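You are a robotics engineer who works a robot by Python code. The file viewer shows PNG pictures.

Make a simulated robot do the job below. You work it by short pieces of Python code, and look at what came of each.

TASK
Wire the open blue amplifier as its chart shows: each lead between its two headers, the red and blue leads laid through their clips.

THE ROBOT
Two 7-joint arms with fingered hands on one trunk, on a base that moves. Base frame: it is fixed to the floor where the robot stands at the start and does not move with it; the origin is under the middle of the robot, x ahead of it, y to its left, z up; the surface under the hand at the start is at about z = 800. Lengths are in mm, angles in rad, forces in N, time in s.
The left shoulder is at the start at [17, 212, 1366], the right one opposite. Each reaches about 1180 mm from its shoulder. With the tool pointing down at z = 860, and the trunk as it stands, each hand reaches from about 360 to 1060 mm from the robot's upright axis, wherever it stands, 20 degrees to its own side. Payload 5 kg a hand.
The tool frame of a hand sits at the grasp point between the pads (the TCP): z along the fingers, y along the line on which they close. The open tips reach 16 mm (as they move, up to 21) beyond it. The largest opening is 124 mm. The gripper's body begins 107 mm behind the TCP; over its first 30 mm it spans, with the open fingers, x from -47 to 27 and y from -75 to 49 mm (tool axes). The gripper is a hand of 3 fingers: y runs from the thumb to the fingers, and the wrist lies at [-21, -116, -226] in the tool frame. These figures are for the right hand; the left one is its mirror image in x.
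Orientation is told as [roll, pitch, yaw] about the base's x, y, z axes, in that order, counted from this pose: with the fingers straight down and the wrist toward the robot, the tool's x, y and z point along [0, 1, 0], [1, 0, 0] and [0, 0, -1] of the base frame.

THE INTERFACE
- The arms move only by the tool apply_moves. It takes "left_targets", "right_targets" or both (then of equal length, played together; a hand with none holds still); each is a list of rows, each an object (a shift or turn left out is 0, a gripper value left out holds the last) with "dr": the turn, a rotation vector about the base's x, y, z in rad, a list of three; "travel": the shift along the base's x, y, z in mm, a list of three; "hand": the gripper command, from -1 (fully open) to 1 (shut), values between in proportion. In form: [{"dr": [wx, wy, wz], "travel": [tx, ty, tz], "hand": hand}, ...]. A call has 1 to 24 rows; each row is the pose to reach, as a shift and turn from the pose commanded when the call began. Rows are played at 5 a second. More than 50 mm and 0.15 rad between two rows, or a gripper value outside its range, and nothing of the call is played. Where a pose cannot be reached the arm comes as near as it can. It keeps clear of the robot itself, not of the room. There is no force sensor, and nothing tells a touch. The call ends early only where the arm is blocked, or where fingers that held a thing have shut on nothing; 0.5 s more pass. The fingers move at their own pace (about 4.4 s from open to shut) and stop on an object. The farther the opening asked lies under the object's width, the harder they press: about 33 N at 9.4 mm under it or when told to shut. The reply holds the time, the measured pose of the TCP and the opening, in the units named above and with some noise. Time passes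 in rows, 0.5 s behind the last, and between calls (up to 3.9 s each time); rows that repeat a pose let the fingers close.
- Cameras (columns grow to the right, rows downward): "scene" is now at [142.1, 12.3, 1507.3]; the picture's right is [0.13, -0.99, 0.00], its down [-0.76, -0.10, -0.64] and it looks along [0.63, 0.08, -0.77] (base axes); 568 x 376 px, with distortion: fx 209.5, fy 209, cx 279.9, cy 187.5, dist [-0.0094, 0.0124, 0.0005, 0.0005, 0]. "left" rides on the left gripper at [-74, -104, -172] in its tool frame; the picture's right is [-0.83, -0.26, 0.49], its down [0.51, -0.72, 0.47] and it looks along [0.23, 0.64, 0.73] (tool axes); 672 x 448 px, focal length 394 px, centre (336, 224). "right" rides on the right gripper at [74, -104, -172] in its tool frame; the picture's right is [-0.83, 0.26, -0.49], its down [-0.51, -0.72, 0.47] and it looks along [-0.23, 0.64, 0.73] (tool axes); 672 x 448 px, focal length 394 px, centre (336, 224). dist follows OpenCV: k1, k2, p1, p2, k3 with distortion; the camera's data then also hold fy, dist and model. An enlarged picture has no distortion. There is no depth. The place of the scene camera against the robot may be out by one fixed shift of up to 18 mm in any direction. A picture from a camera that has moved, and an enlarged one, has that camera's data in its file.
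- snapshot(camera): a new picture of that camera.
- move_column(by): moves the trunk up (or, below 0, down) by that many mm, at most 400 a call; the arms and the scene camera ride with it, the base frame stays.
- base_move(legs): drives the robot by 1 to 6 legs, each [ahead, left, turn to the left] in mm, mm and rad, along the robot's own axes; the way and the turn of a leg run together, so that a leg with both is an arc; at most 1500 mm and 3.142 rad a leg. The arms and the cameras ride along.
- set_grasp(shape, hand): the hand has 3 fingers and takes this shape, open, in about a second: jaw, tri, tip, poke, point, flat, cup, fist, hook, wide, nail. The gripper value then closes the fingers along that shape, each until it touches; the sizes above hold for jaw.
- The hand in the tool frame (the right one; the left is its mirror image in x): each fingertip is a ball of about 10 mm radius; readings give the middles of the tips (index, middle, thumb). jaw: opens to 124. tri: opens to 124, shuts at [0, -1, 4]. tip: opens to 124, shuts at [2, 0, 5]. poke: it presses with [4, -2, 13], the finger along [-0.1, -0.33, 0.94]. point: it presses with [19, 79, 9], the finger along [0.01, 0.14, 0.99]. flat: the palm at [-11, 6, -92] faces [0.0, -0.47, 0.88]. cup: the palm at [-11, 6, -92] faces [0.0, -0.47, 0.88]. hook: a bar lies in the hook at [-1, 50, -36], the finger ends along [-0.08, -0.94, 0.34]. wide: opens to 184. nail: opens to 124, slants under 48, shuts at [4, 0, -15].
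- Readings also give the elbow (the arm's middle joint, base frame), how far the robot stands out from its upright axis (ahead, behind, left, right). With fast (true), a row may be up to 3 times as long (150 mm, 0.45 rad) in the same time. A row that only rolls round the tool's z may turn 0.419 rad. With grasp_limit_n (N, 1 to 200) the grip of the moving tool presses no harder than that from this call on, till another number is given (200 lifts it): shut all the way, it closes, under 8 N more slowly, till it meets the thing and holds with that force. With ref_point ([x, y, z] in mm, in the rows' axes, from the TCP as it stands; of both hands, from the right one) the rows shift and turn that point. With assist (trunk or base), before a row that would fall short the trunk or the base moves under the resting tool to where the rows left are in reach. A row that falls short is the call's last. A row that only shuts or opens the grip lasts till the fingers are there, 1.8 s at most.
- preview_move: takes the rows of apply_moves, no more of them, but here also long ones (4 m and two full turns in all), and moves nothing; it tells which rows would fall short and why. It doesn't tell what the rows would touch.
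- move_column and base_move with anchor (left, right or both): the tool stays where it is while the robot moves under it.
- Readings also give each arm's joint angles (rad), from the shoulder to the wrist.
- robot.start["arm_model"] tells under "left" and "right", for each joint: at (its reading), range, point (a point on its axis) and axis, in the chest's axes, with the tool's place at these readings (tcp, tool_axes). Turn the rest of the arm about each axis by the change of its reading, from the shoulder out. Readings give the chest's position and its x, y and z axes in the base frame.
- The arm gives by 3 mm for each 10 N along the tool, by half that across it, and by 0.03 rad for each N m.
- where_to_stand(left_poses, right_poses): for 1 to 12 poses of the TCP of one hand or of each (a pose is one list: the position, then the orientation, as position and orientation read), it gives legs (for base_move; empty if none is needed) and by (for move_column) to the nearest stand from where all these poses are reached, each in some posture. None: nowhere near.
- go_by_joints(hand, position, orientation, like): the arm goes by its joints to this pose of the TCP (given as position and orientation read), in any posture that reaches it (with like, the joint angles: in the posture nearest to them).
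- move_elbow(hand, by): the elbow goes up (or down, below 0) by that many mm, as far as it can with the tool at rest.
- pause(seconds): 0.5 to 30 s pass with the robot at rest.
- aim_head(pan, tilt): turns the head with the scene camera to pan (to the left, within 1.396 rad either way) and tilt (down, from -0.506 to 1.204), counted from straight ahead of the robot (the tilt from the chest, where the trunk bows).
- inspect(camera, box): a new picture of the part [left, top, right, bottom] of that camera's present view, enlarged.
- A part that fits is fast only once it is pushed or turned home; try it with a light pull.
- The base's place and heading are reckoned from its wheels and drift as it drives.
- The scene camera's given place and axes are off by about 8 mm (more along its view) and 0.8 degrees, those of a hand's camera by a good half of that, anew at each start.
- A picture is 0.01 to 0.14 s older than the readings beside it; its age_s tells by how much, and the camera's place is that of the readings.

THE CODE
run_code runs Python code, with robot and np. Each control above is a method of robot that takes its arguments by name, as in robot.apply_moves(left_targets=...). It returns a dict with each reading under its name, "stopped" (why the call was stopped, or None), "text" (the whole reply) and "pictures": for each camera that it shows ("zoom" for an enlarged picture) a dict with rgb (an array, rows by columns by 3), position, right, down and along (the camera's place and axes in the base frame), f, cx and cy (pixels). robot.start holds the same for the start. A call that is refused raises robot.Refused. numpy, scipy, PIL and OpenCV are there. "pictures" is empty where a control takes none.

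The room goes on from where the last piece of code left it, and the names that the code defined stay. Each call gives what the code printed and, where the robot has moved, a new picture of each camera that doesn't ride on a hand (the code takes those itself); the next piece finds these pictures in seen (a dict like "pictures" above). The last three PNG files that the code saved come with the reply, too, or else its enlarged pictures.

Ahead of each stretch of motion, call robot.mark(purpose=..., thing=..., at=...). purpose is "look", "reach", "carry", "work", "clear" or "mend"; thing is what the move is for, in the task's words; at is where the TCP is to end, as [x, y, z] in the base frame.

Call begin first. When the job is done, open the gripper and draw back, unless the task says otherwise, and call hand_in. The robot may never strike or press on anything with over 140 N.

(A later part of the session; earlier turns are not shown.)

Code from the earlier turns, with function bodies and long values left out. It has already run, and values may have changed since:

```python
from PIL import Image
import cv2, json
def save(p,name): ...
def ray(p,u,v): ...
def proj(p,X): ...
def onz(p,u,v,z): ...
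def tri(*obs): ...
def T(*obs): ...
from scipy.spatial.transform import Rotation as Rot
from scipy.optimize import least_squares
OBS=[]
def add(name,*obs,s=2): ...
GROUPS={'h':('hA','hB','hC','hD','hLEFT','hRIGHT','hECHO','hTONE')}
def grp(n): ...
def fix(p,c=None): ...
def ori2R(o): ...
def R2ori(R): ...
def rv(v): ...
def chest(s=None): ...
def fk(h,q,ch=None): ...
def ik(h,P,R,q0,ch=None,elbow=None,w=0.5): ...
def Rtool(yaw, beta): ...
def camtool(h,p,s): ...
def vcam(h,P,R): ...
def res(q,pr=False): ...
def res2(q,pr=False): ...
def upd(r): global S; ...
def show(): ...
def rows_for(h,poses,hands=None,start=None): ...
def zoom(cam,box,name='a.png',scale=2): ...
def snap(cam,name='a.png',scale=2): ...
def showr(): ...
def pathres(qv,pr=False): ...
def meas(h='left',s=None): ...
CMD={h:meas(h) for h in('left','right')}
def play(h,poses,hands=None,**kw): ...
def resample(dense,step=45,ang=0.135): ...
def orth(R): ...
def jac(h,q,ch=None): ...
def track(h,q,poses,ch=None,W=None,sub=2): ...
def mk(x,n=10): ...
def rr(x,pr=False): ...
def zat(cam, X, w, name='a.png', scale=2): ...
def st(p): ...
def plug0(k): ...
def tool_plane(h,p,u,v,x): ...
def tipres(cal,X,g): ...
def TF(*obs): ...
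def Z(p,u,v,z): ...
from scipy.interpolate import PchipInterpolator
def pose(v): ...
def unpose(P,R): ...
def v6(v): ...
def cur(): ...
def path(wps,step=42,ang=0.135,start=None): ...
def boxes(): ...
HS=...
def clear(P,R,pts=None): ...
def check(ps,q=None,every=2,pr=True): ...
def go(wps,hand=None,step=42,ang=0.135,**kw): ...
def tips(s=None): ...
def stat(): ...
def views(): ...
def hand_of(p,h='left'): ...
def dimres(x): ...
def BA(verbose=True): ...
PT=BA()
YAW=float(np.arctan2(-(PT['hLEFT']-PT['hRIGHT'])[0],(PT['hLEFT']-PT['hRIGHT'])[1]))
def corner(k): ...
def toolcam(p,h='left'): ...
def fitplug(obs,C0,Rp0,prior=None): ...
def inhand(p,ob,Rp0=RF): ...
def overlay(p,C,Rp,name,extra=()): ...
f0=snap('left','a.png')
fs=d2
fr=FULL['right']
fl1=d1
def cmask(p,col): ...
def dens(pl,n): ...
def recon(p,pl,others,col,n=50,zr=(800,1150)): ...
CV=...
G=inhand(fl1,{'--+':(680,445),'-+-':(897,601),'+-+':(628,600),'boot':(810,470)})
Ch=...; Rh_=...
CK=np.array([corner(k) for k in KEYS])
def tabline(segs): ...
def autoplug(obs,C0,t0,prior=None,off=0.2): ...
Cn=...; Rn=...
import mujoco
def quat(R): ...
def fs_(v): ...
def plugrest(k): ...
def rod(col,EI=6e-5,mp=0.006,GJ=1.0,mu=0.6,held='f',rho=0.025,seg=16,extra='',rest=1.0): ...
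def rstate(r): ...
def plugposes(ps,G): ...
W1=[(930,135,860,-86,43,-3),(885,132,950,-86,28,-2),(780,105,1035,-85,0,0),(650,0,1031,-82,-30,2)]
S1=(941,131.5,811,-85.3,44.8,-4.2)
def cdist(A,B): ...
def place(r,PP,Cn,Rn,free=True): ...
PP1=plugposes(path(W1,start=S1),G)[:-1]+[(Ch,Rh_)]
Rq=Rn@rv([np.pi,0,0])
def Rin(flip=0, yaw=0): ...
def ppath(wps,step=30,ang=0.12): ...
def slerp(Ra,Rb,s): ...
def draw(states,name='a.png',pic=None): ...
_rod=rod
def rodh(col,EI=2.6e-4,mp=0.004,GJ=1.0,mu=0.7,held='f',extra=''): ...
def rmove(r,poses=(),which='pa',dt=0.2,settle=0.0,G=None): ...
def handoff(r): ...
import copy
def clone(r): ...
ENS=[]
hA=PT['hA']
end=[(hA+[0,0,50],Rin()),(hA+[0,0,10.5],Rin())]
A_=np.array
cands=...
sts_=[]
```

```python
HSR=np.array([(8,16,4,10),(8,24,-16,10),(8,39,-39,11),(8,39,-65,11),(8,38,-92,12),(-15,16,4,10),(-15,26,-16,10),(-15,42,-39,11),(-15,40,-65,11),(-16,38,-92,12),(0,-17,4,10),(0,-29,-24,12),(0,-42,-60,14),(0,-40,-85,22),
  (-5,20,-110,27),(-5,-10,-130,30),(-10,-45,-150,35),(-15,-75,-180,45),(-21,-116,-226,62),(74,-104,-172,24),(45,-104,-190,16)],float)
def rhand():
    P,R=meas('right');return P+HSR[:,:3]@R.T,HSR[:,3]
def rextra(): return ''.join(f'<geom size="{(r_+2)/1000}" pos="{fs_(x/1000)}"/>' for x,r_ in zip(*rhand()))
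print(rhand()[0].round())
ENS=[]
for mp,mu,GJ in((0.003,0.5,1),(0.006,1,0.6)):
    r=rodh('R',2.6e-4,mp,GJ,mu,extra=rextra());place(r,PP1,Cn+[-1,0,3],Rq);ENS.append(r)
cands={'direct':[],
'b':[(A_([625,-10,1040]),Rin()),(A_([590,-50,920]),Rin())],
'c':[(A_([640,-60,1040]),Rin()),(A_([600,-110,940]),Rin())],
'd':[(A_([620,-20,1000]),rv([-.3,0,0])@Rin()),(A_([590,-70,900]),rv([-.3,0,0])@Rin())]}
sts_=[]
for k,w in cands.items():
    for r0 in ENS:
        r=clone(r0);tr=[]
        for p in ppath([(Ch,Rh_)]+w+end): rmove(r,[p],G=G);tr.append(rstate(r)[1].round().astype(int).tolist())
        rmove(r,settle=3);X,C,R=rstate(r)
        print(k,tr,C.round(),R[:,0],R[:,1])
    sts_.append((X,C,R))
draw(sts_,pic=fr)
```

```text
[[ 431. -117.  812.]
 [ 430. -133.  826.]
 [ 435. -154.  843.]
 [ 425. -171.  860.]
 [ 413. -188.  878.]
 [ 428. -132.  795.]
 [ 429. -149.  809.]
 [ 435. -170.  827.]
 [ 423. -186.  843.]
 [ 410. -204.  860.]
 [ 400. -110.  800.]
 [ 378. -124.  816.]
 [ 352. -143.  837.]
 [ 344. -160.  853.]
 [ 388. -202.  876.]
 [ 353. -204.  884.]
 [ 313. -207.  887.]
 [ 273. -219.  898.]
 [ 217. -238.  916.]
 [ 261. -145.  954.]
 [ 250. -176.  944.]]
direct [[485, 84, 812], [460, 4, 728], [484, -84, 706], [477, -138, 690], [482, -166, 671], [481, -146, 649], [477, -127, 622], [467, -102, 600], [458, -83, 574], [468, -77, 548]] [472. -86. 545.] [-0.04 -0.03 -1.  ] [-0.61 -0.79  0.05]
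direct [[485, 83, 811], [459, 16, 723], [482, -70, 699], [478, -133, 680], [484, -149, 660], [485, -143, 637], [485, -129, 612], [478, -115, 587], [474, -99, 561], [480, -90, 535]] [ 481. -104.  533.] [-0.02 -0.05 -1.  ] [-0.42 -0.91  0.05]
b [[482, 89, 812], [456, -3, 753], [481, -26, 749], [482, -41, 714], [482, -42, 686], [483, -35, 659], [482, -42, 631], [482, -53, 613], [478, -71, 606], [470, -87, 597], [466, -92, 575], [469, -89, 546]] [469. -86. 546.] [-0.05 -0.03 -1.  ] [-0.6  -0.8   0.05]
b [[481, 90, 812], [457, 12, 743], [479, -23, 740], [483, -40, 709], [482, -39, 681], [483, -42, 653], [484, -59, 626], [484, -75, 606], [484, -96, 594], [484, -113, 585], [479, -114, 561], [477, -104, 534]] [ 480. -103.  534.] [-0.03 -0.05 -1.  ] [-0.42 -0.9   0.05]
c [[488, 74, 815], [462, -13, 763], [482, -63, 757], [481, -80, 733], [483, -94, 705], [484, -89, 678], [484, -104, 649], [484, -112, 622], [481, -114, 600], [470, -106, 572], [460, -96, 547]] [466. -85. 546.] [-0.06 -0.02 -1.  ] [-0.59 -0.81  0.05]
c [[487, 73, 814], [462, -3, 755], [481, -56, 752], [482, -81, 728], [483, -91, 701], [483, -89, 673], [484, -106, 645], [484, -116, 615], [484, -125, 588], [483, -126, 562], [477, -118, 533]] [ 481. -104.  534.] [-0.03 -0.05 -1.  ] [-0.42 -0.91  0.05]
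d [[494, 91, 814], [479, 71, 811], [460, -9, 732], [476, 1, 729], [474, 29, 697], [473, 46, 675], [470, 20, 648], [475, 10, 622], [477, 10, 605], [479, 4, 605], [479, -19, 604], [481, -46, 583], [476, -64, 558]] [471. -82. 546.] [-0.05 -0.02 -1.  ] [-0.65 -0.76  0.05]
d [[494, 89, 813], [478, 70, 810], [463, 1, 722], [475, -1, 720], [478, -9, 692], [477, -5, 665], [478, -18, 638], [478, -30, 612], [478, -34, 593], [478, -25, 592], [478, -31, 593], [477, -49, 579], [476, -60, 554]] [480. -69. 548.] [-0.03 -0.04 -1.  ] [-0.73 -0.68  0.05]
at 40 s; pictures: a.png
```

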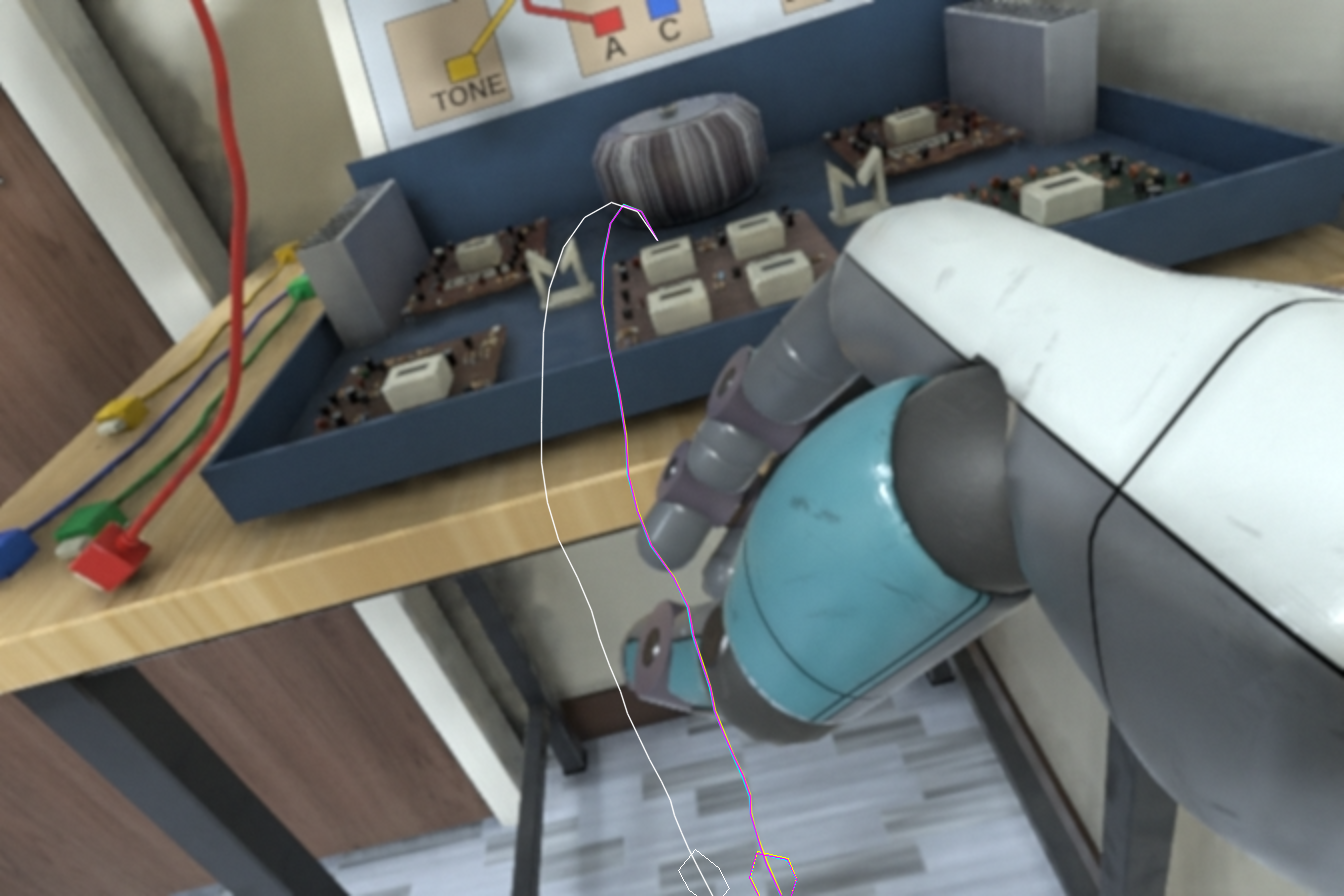

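```python
add('hA',(fl1,1075,439));add('hLEFT',(f0,488,798));add('hTONE',(f0,843,749));add('hECHO',(f0,722,353));add('b_lNR',(f0,604,737))
OBS.pop()
PT=BA(False)
for n in GROUPS['h']: print(n,PT[n])
hA=PT['hA']
def handposes(pp,G): return [(C-R@G[1].T@G[0],R@G[1].T) for C,R in pp]
def gop(wps,G,step=30,ang=0.12,hand=None,**kw):
    P,R=CMD['left'];ps=handposes(ppath([(P+R@G[0],R@G[1])]+wps,step,ang),G)
    for i in range(0,len(ps),24):
        r=play('left',ps[i:i+24],[hand]*len(ps[i:i+24]),**kw)
        if r['stopped']: break
    stat();return r
def checkp(wps,G,every=2):
    P,R=CMD['left'];return check(handposes(ppath([(P+R@G[0],R@G[1])]+wps),G),every=every)
w=[(A_([638,-55,1035]),Rin()),(A_([595,-110,935]),Rin()),(hA+[0,0,25],Rin())]
checkp(w,G)
robot.mark(purpose='carry',thing='red lead to header A',at=(hA+[0,0,15]).tolist())
gop(w,G);views()
def trio(X,wl=150):
    return zat('left',X,wl,'a.png'),zat('scene',X,40,'b.png'),zat('right',X,112,'c.png')
gl,gs,gr=trio(hA+[0,0,15])
```

```text
scene [ -0.52   8.75  -9.62   7.49 -10.63 -13.65]
left [-0.25  4.55  2.38 -8.99  4.45 -4.24]
right [ 2.03  3.41 -7.11  1.72 -6.2   4.45]
{'h': 829.5, 'b': 817.1, 'p': 813.1, 't': 798.8, 'c': 841.1} odo [ 1.46 -0.91 -0.76] rms 0.7015975697684396 5.198197166231324
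hA [ 565.76 -132.69  829.55]
hB [ 625.9  -130.66  829.48]
hC [ 567.02 -176.68  829.56]
hD [ 627.15 -174.85  829.54]
hLEFT [732.5  -14.2  829.55]
hRIGHT [ 740.76 -284.66  829.52]
hECHO [ 570.6  -294.78  829.56]
hTONE [562.1  -14.32 829.48]
1 [ 647  -33 1035  -90  -42   -5] [ 1.03  0.23 -0.83  1.44  1.73 -1.6  -0.29] [ 491  394 1072] err 0.0 [(109, 'chart', 17), (158, 'roomF', 17)]
3 [ 631  -78 1013  -93  -45   -8] [ 1.    0.16 -0.85  1.37  1.73 -1.57 -0.31] [ 486  359 1058] err 0.0 [(92, 'chart', 17), (157, 'trafo', 0)]
5 [ 611 -100  962  -93  -45   -8] [ 0.94  0.14 -0.89  1.35  1.69 -1.52 -0.36] [ 468  347 1036] err 0.0 [(87, 'chart', 17), (120, 'trafo', 10)]
7 [ 590 -119  909  -93  -45   -8] [ 0.89  0.11 -0.92  1.31  1.65 -1.48 -0.42] [ 450  335 1017] err 0.0 [(80, 'chart', 17), (85, 'floor', 5)]
9 [ 571 -133  855  -93  -45   -8] [ 0.84  0.09 -0.96  1.25  1.61 -1.43 -0.49] [ 432  324 1001] err 0.0 [(30, 'floor', 5), (43, 'table', 5)]
t 42.3 None cmd [ 571.09 -132.82  854.54  -92.51  -45.24   -8.36] meas [ 569.2  -133.37  857.39  -92.73  -45.52   -8.44] w 10.5 tips [[-2.3, 14.7, 5.6], [13.5, -3.1, -71.9], [0.9, -17.0, 2.9]] q [0.841, 0.091, -0.963, 1.257, 1.623, -1.428, -0.485] elb [434.4, 326.4, 1001.5]
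at 43 s; pictures: scene, a.png, b.png, c.png
```

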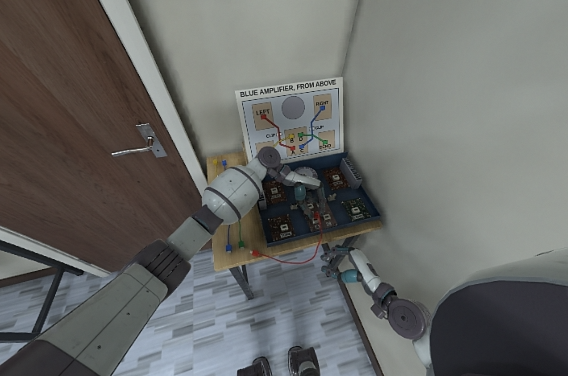

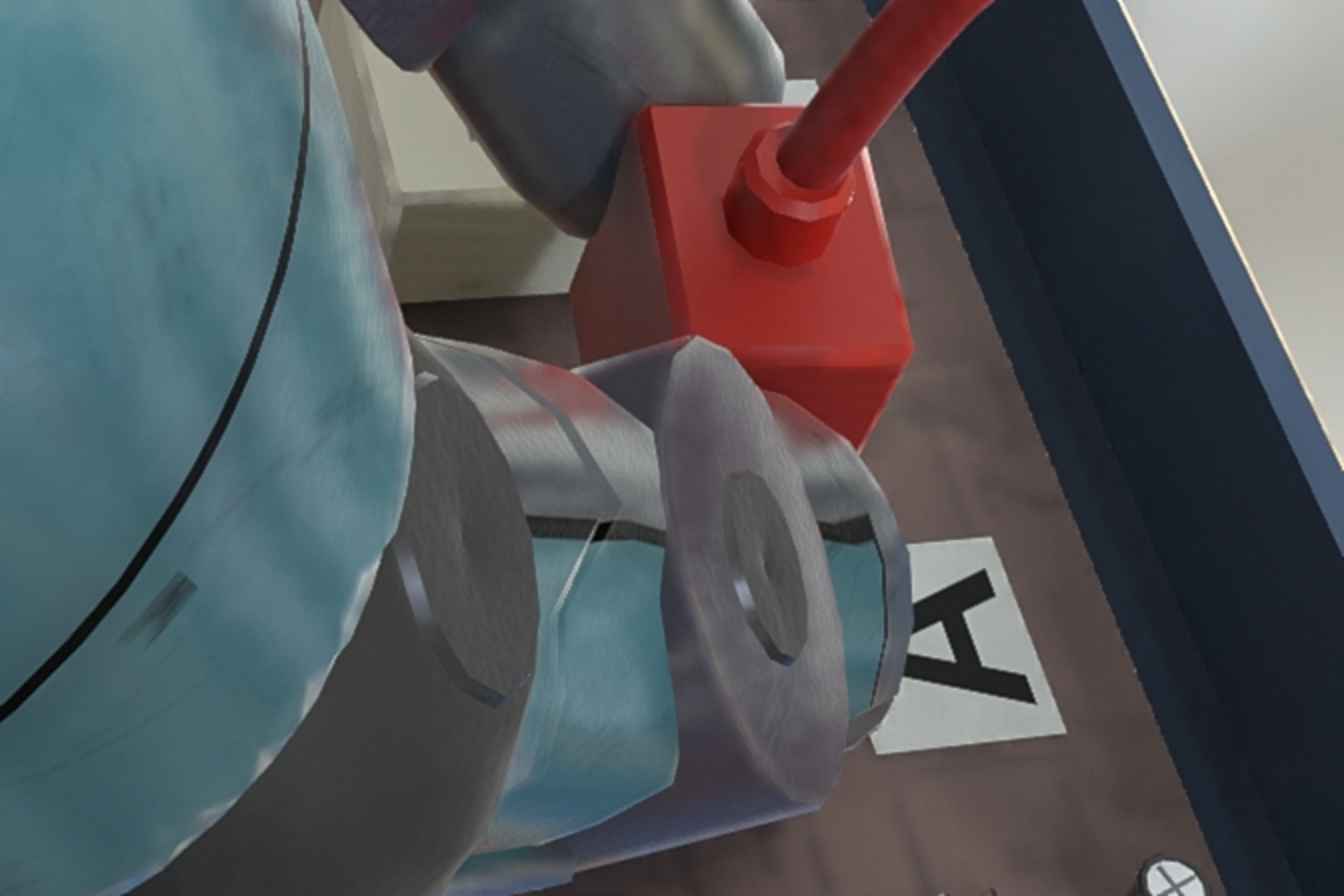

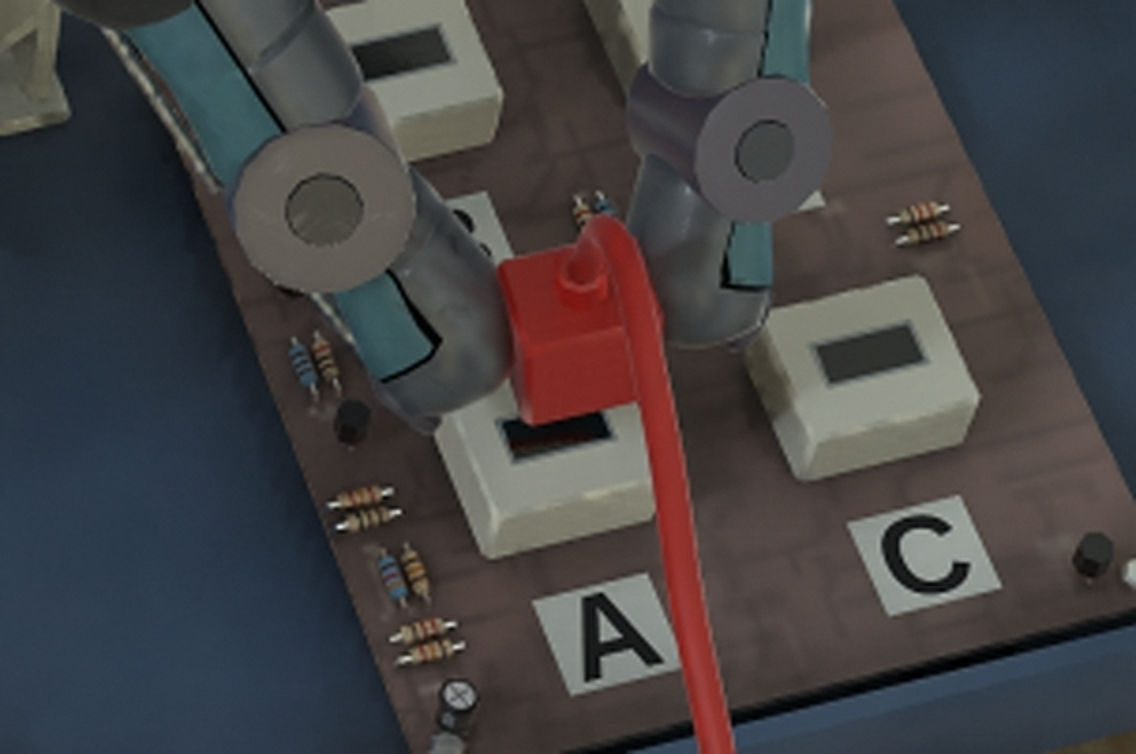

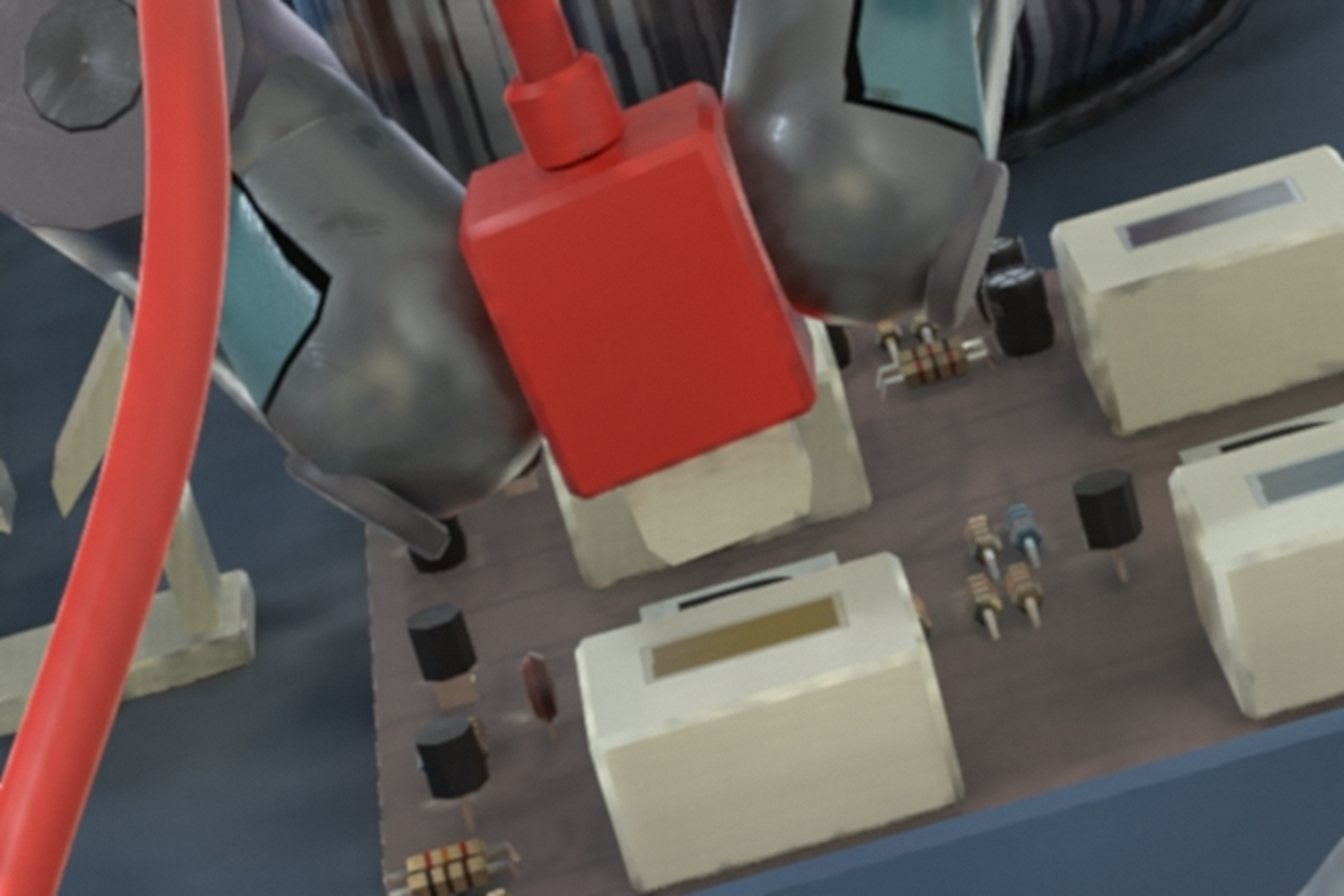

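```python
def reg(p,marks):
    # turn the camera slightly so that known fixed points fall where they are seen
    q=fix(p)
    def res(x):
        c=fix(q,np.r_[x[:3],x[3:]/1000]);return np.r_[np.concatenate([(proj(c,PT[k] if isinstance(k,str) else k)-np.array(u)/2) for k,u in marks]),x[:3]/0.8,x[3:]/1.5]
    s=least_squares(res,np.zeros(6));print(p['cam'],'reg',s.x,'res',s.fun[:-6]);return fix(q,np.r_[s.x[:3],s.x[3:]/1000])
def rel(h,C,R):
    Ra=rv([0,0,YAW]);Rt=Rin(0) if R[:,1]@Ra[:,1]>0 else Rin(1)
    e=np.degrees(Ra.T@Rot.from_matrix(R@Rt.T).as_rotvec());tip=Ra.T@(C+R@[18,0,0]-PT[h])
    print('tongue tip from slot',tip,'centre',Ra.T@(C-PT[h]),'turn xyz',e);return tip,e
qs_=reg(gs,[('hC',(869,353))]);qr_=reg(gr,[('hA',(744,637)),('hD',(1210,213))])
PT['labA_nl']=onz(qs_,571/2,695/2,817.3);PT['labA_fl']=onz(qs_,533/2,600/2,817.3)
ql_=reg(gl,[('labA_nl',(1066,734)),('labA_fl',(877,754))])
ol={'--+':(645,108),'-+-':(914,352),'+-+':(569,293),'boot':(811,160)}
Cp,Rp=fitplug([(ql_,ol),(qs_,{'-++':(496,264),'-+-':(525,346),'++-':(528,424)}),(qr_,{'-+-':(461,233),'-++':(473,175),'--+':(708,83),'---':(716,136),'+--':(816,406),'++-':(578,498),'t+-':(674,566),'t--':(806,514),'s+-':(644,540),'s--':(812,474)})],hA+[0,0,27],Rin())
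rel('hA',Cp,Rp);inhand(gl,ol)
overlay(qr_,Cp,Rp,'a.png');overlay(qs_,Cp,Rp,'b.png',[hA]);zoom('scene',[215,165,365,280],'c.png')
```

```text
scene reg [ 0.18 -0.06 -0.03  0.15  0.52 -0.11] res [ 0.08 -0.03]
right reg [-0.81  0.62  0.05 -0.75 -0.79 -0.02] res [-0.37  0.09  0.22  0.05]
left reg [-1.02  0.03  0.   -0.02 -0.83  0.27] res [ 0.18  0.03 -0.39 -0.03]
fit rms mm 0.32 max 0.7
tongue tip from slot [ 0.15 -1.68  7.6 ] centre [ 0.44  0.33 25.49] turn xyz [-6.44  0.71 -3.73]
fit rms mm 0.11 max 0.24
plug in tool [-3.73 -1.33  7.39] turn about t,w,n [ 6.22 -0.88  1.22] tips in plug [[ -0.54 -15.68   4.  ]
 [  0.53  16.27   4.71]]
at 43 s; pictures: a.png, b.png, c.png
```

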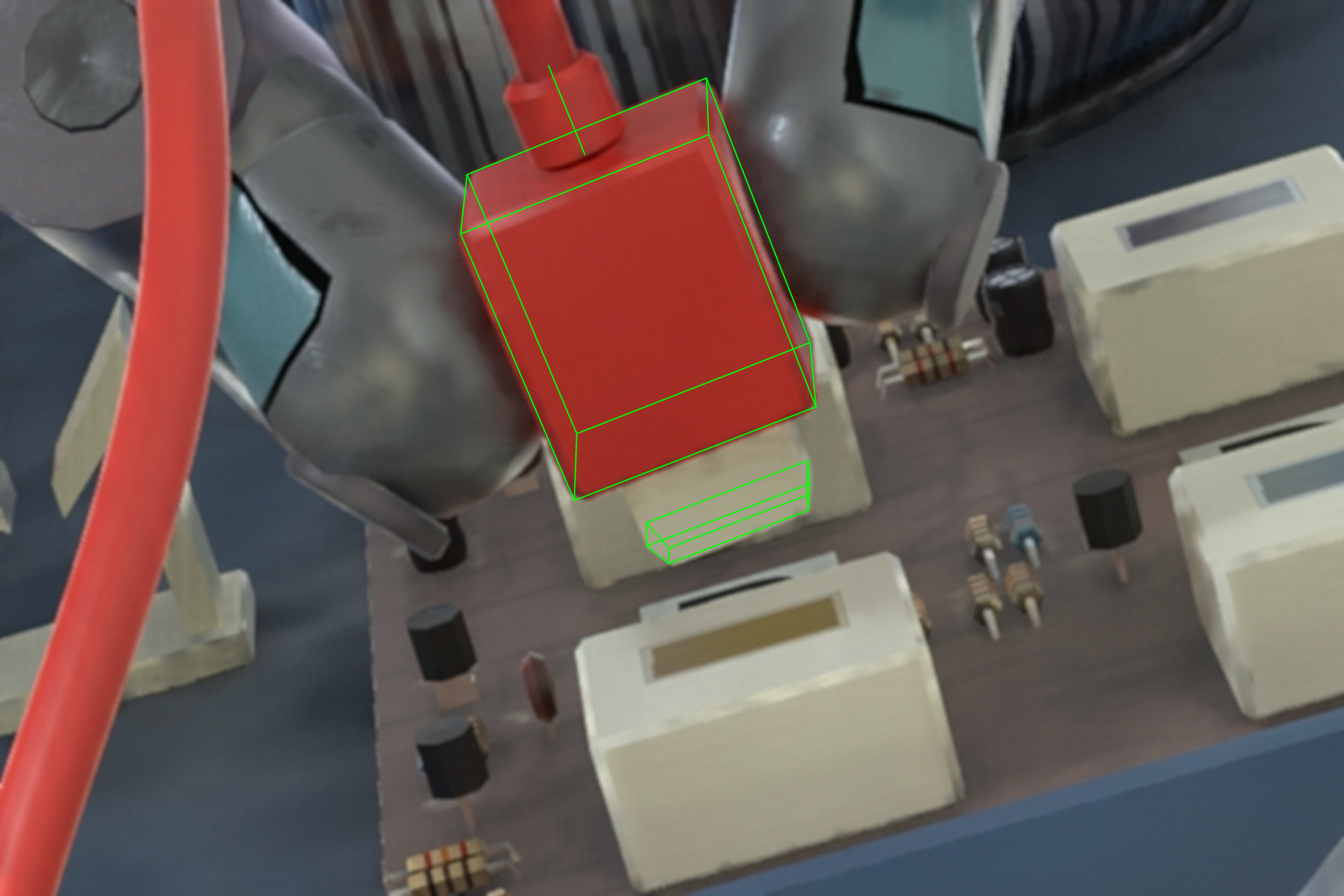

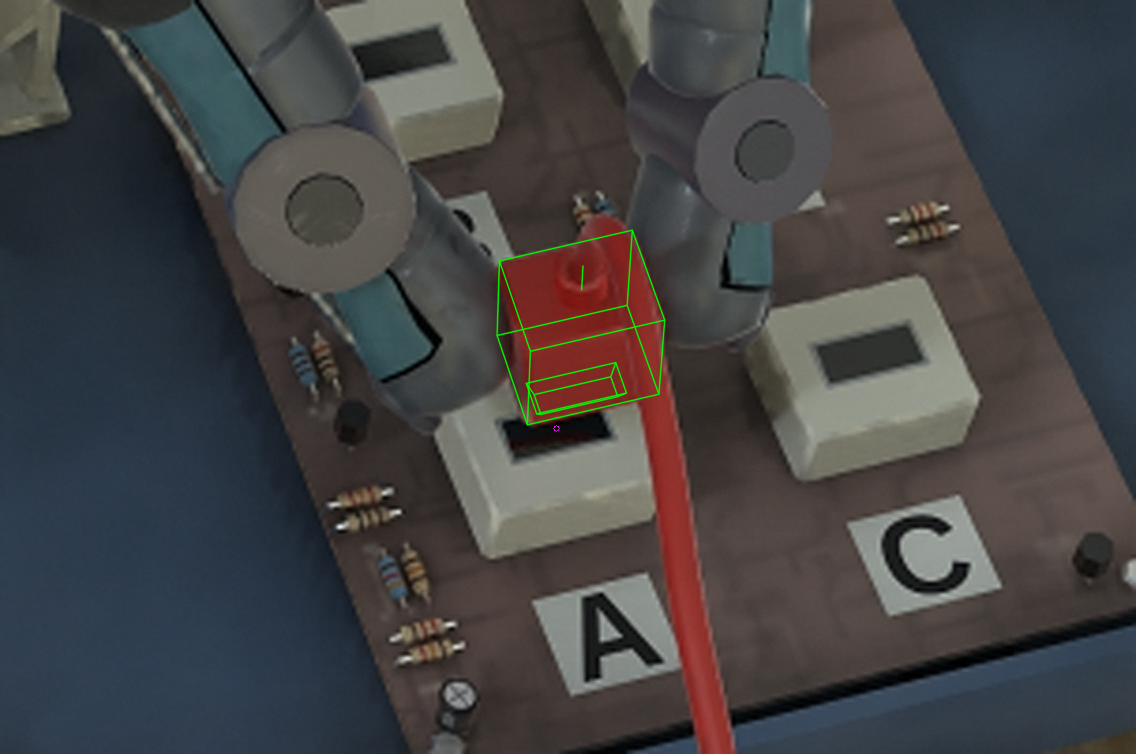

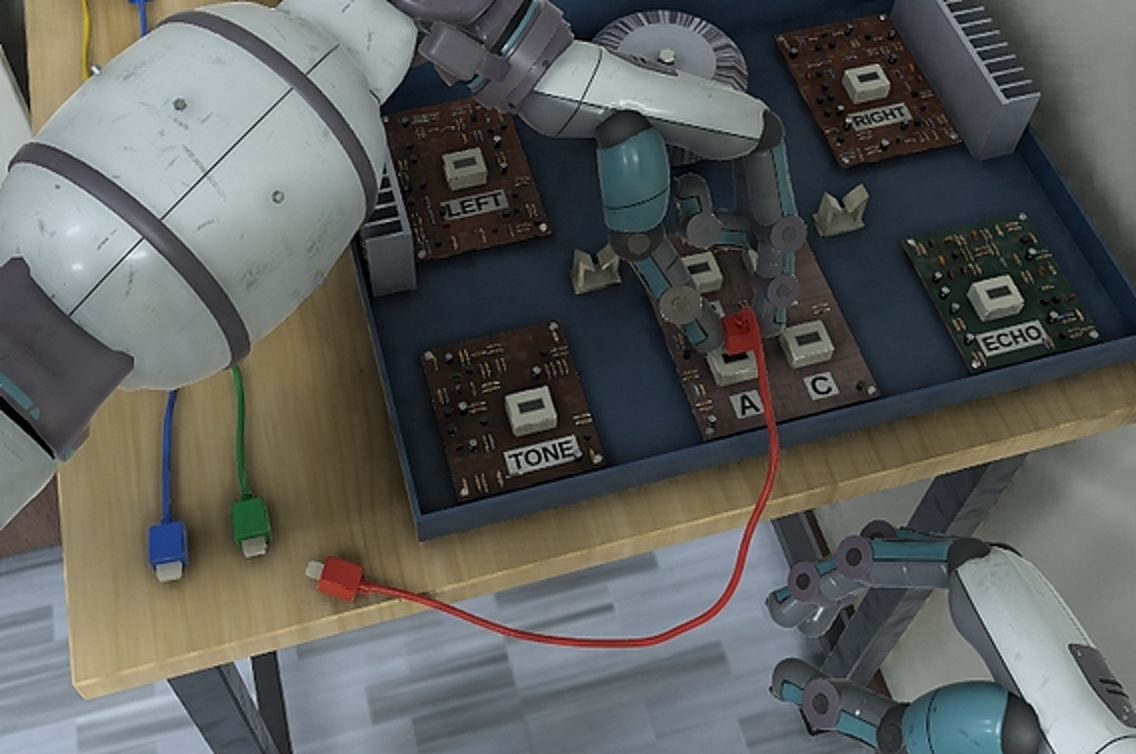

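```python
def regrip(C,R):
    # plug pose against the commanded hand pose
    P,Rc=CMD['left'];return Rc.T@(C-P),Rc.T@R
GC=regrip(Cp,Rp)
gop([(hA+[0,0,19],Rin())],GC,step=4,ang=0.06);views()
gl,gs,gr=trio(hA+[0,0,12])
```

```text
t 44.2 None cmd [ 570.69 -132.79  848.06  -82.38  -44.43    0.71] meas [ 569.67 -132.98  850.18  -82.34  -44.4     0.48] w 10.7 tips [[-3.3, 15.9, 6.4], [13.5, -3.1, -71.9], [0.9, -17.0, 2.9]] q [0.85, 0.11, -0.997, 1.309, 1.539, -1.388, -0.346] elb [437.1, 333.7, 1003.6]
at 44 s; pictures: scene, a.png, b.png, c.png
```

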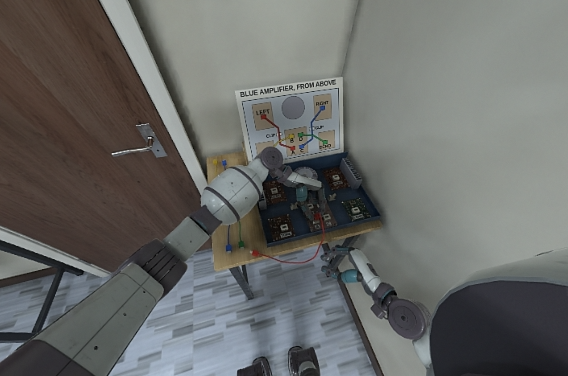

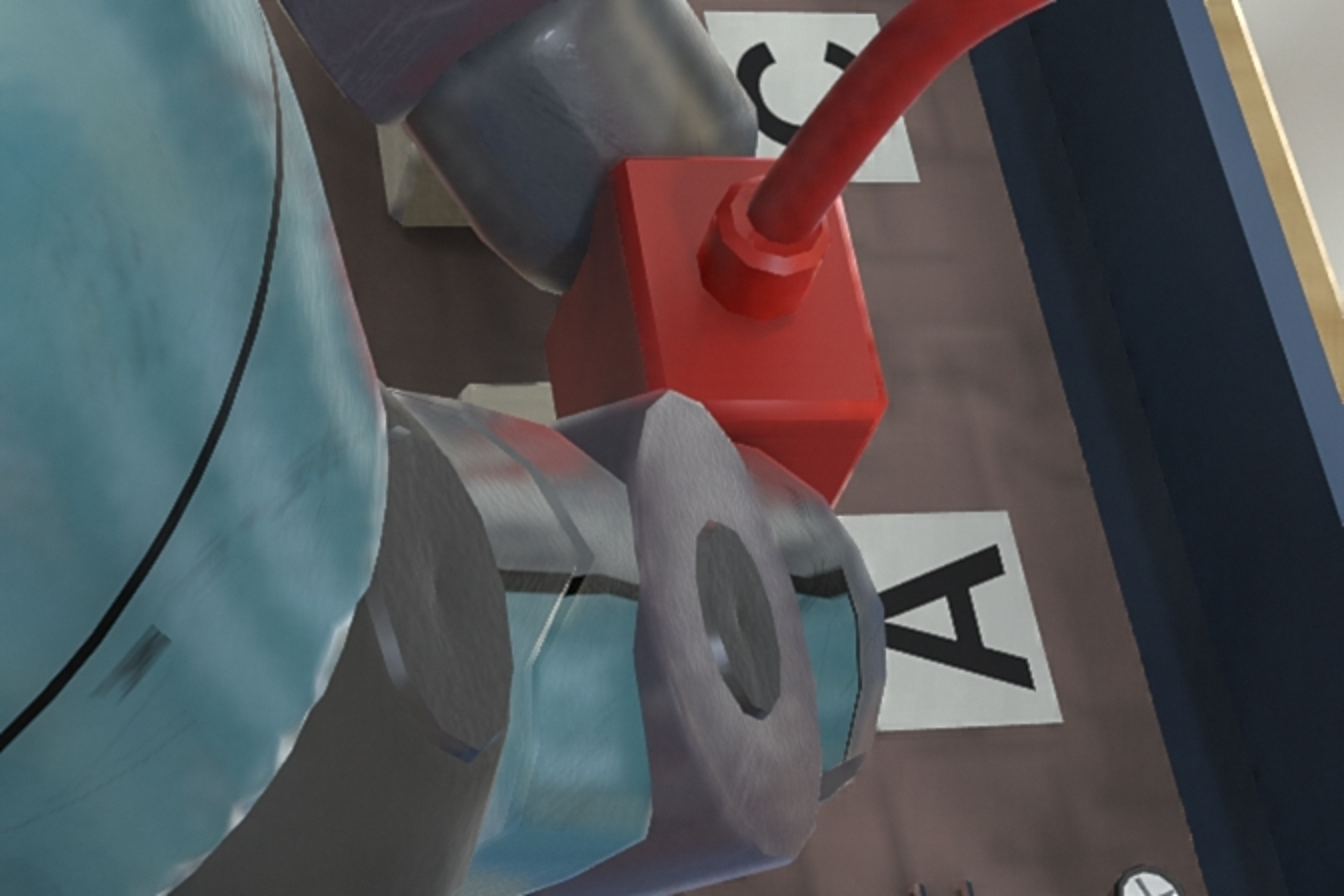

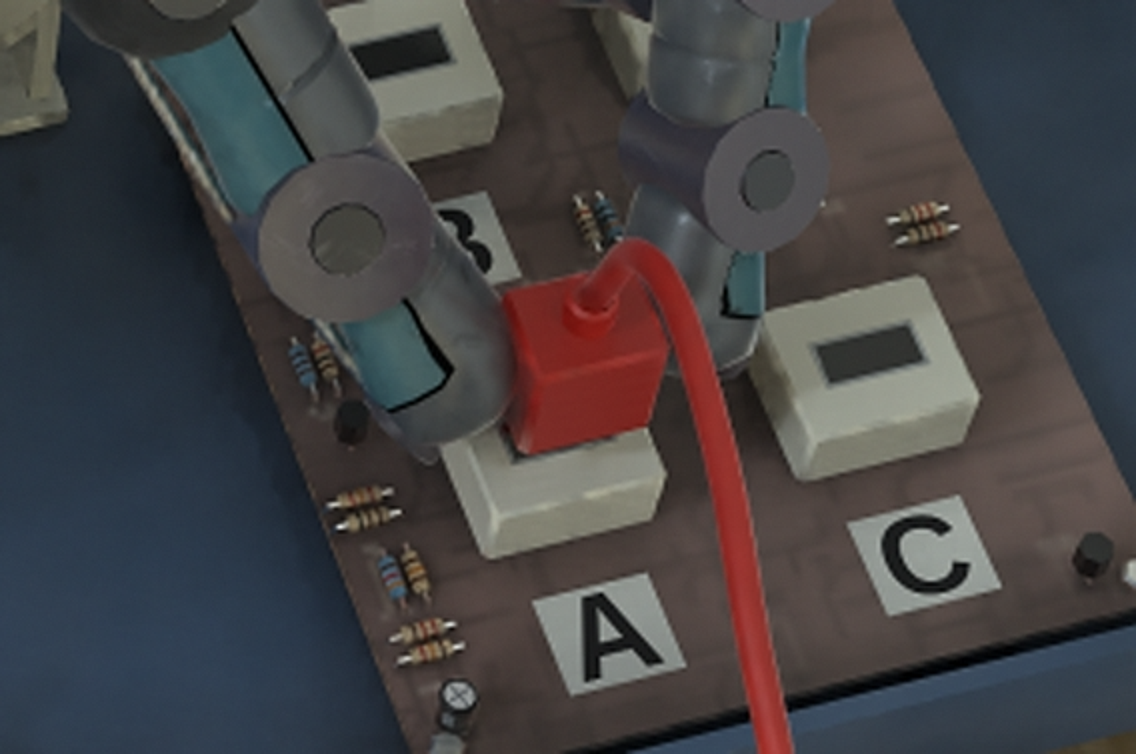

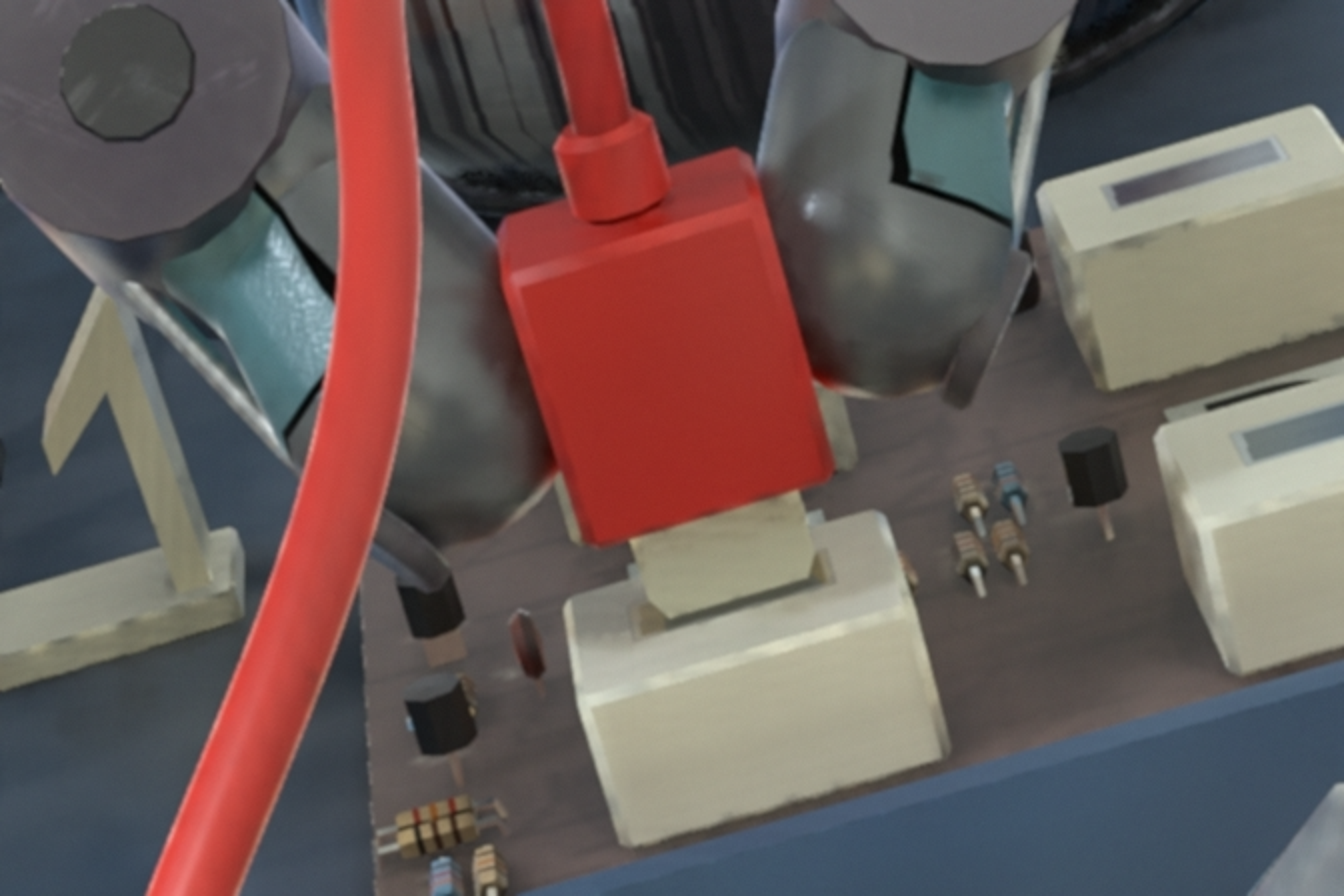

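```python
qs_=reg(gs,[('hC',(869,353))]);qr_=reg(gr,[('hA',(732,594)),('hD',(1195,173))]);ql_=reg(gl,[('labA_nl',(1063,722))])
ol={'--+':(619,160),'-+-':(889,405),'+-+':(545,345),'boot':(784,213)}
Cp,Rp=fitplug([(ql_,ol),(qs_,{'-++':(501,294),'-+-':(532,374),'++-':(524,455),'+--':(650,425)}),(qr_,{'-+-':(502,278),'-++':(502,217),'--+':(744,149),'---':(754,207),'+--':(834,477),'++-':(588,548),'t+-':(669,619),'t--':(808,578),'s+-':(645,594),'s--':(814,549)})],hA+[0,0,19],Rin())
tip,e=rel('hA',Cp,Rp)
if np.abs(tip[:2]).max()<1.2 and np.abs(e).max()<3:
    GC=regrip(Cp,Rp)
    robot.mark(purpose='work',thing='press the red plug into header A',at=(hA+[0,0,14]).tolist())
    gop([(hA+[0,0,17],Rin()),(hA+[0,0,7],Rin())],GC,step=3);views()
    gl,gs,gr=trio(hA+[0,0,12])
```

```text
scene reg [ 0.16 -0.09 -0.02  0.23  0.46 -0.11] res [ 0.07 -0.04]
right reg [-0.92  0.68 -0.08 -0.6  -0.75 -0.05] res [-0.55  0.3   0.4  -0.17]
left reg [-1.15  0.66 -0.06 -0.56 -0.95  0.34] res [-0.24  0.14]
fit rms mm 0.3 max 0.99
tongue tip from slot [-0.27 -0.38  0.41] centre [-0.06 -0.18 18.41] turn xyz [-0.65  0.64 -0.95]
t 45.7 None cmd [ 570.74 -132.53  836.71  -80.87  -43.72    1.5 ] meas [ 569.89 -133.02  842.85  -81.04  -43.88    1.03] w 10.8 tips [[-2.0, 15.0, 5.2], [13.5, -3.1, -71.9], [-1.3, -17.2, 2.6]] q [0.845, 0.112, -0.998, 1.306, 1.524, -1.372, -0.342] elb [434.2, 333.6, 1002.2]
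at 46 s; pictures: scene, a.png, b.png, c.png
```

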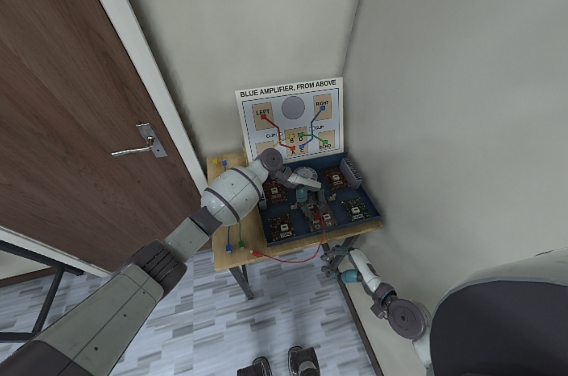

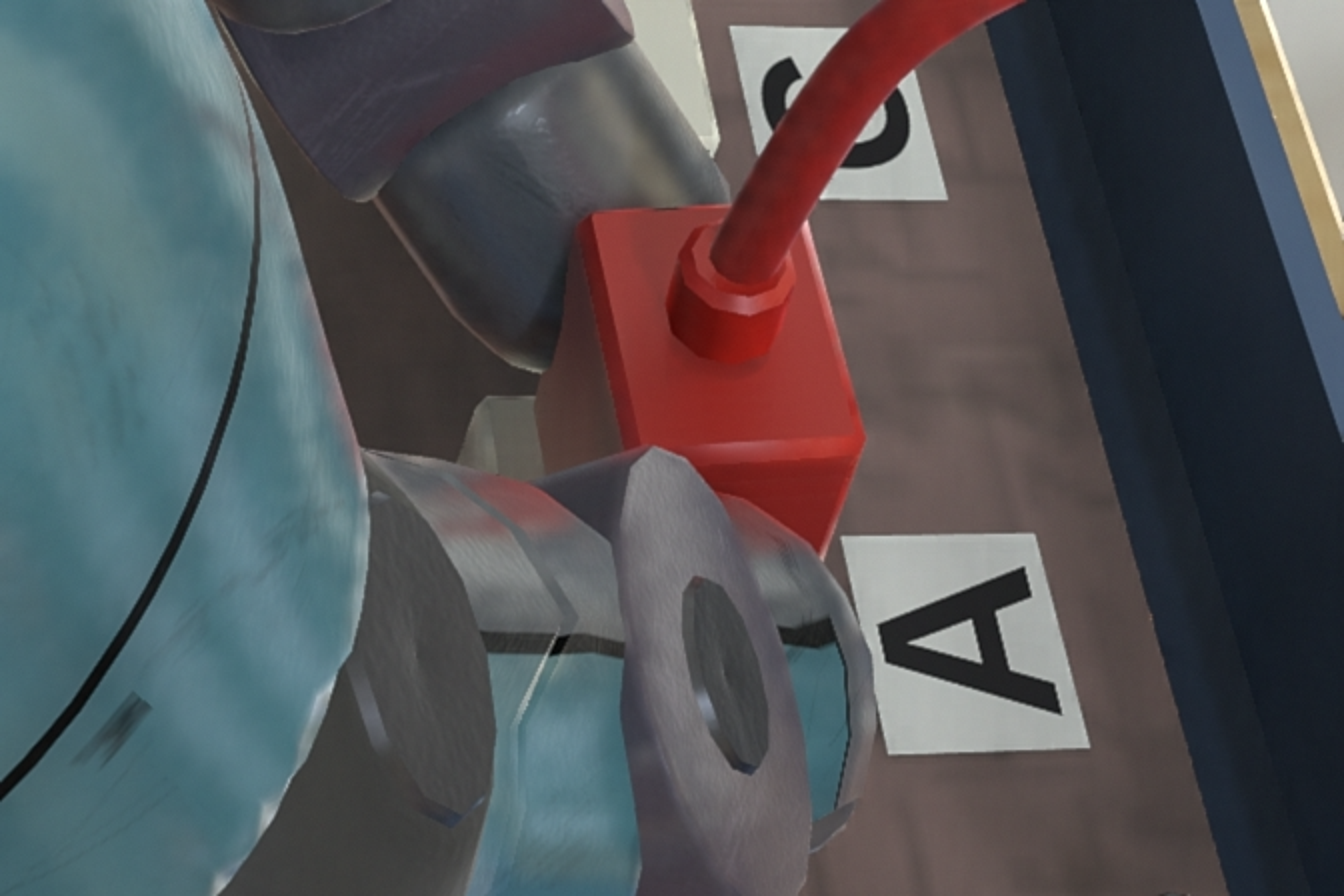

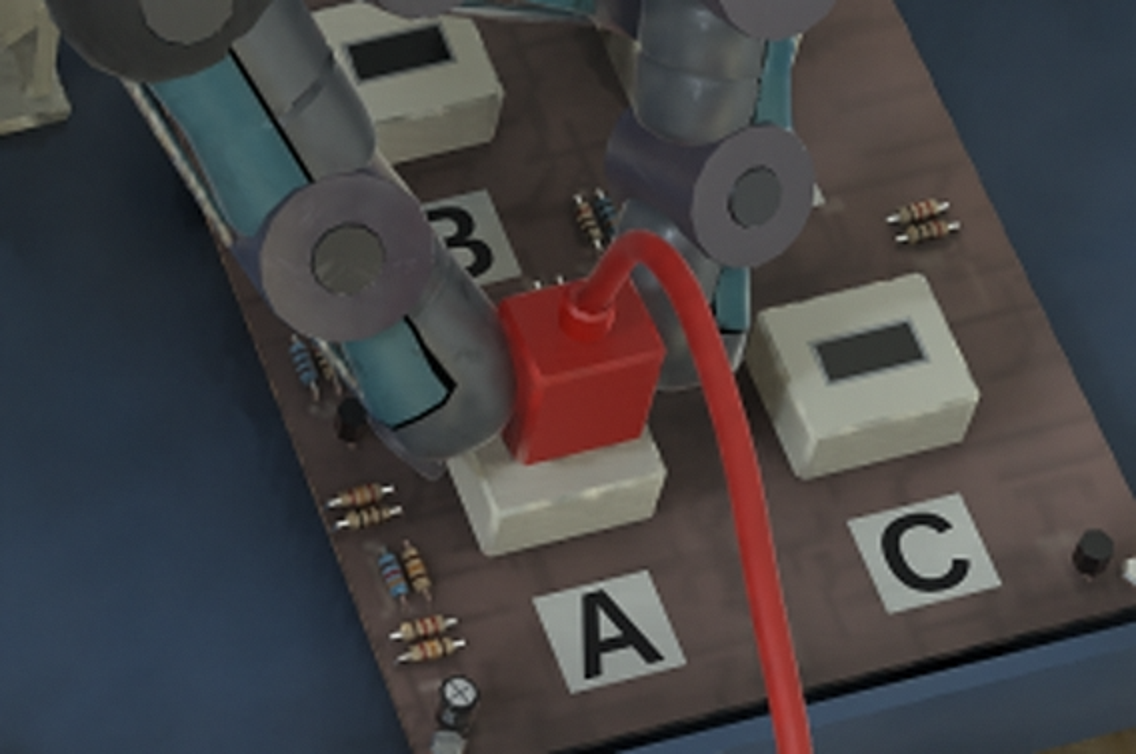

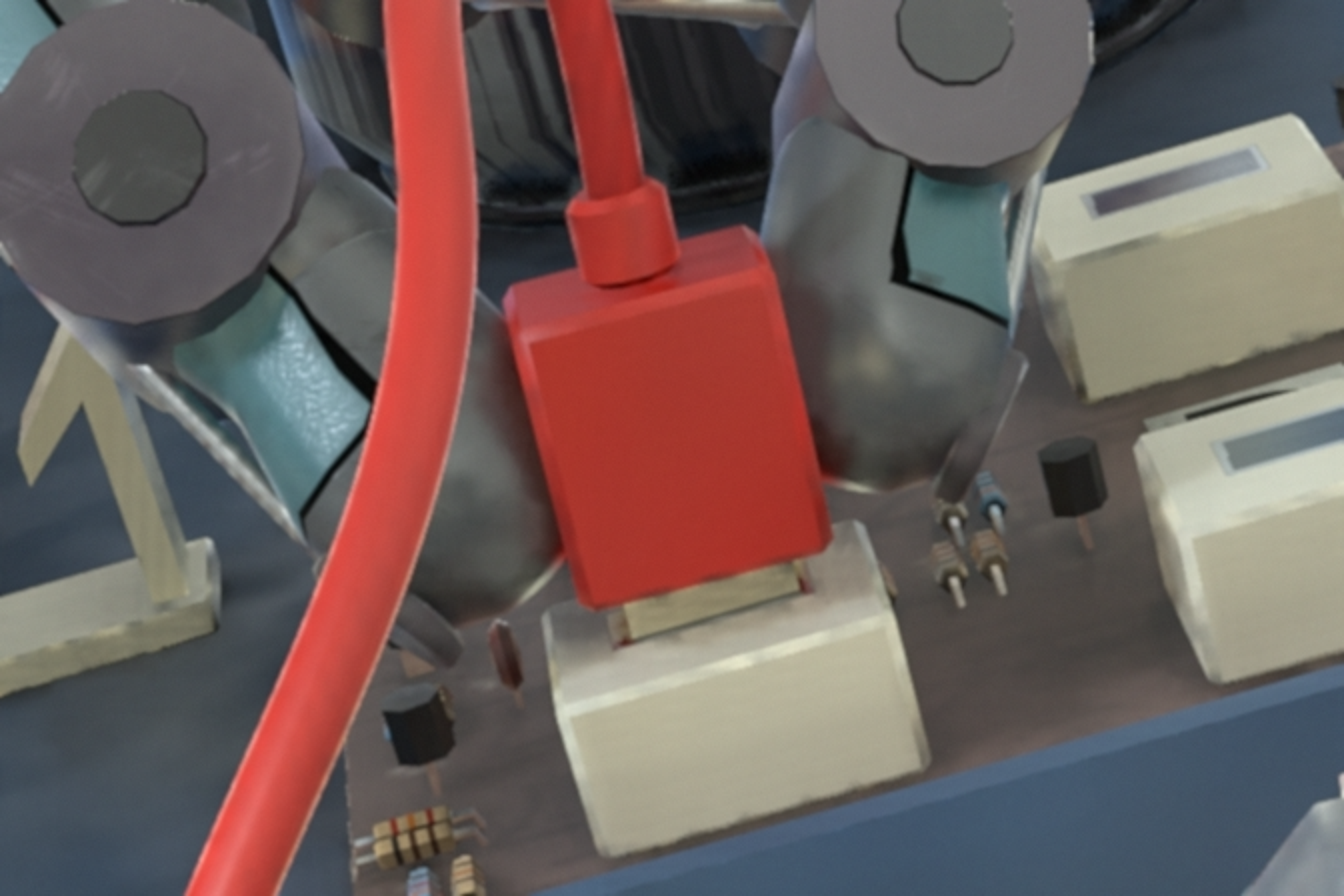

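```python
qs_=reg(gs,[('hC',(869,351))]);qr_=reg(gr,[('hA',(711,604)),('hD',(1175,183))]);ql_=reg(gl,[('labA_nl',(1090,747)),('labA_fl',(889,755))])
ol={'--+':(586,214),'-+-':(866,441),'+-+':(534,402),'boot':(745,262)}
Cp,Rp=fitplug([(ql_,ol),(qs_,{'-++':(500,301),'-+-':(531,382),'++-':(521,464),'+--':(643,435),'---':(665,348)}),(qr_,{'-+-':(511,340),'-++':(505,288),'--+':(748,225),'---':(766,270),'+--':(831,547),'++-':(589,611)})],hA+[0,0,19],Rin())
tip,e=rel('hA',Cp,Rp);_=inhand(gl,ol)
```

```text
scene reg [ 0.16 -0.07 -0.02  0.19  0.44 -0.1 ] res [ 0.06 -0.03]
right reg [ 0.38  0.33 -0.25 -0.    0.85  0.21] res [-0.34  0.37  0.49 -0.34]
left reg [-0.18 -0.35  0.05  0.25 -0.08  0.17] res [ 0.23  0.65 -0.26 -0.71]
fit rms mm 0.25 max 0.98
tongue tip from slot [-0.05 -0.18 -4.44] centre [ 1.07 -0.55 13.52] turn xyz [1.21 3.57 1.03]
fit rms mm 0.12 max 0.24
plug in tool [-5.49 -1.03  6.05] turn about t,w,n [4.59 4.27 1.34] tips in plug [[  1.22 -15.76   4.46]
 [  0.55  16.54   4.13]]
at 46 s; pictures: none, as the robot has not moved
```

```python
def shift(dv,n=2,hand=None,**kw):
    P,R=CMD['left'];dv=np.array(dv,float);r=play('left',[(P+dv*(i+1)/n,R) for i in range(n)],[hand]*n,**kw);stat();return r
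shift([-1.3,0.3,-5],2,1,grasp_limit_n=30);views()
gl,gs,gr=trio(hA+[0,0,12])
```

```text
t 46.4 None cmd [ 569.44 -132.23  831.71  -80.87  -43.72    1.5 ] meas [ 569.8  -133.12  840.94  -81.05  -43.77    1.03] w 10.1 tips [[-3.6, 15.1, 5.5], [13.1, -2.3, -69.6], [0.2, -15.9, 3.0]] q [0.841, 0.112, -1.0, 1.302, 1.522, -1.368, -0.349] elb [430.9, 334.6, 1004.4]
at 46 s; pictures: scene, a.png, b.png, c.png
```

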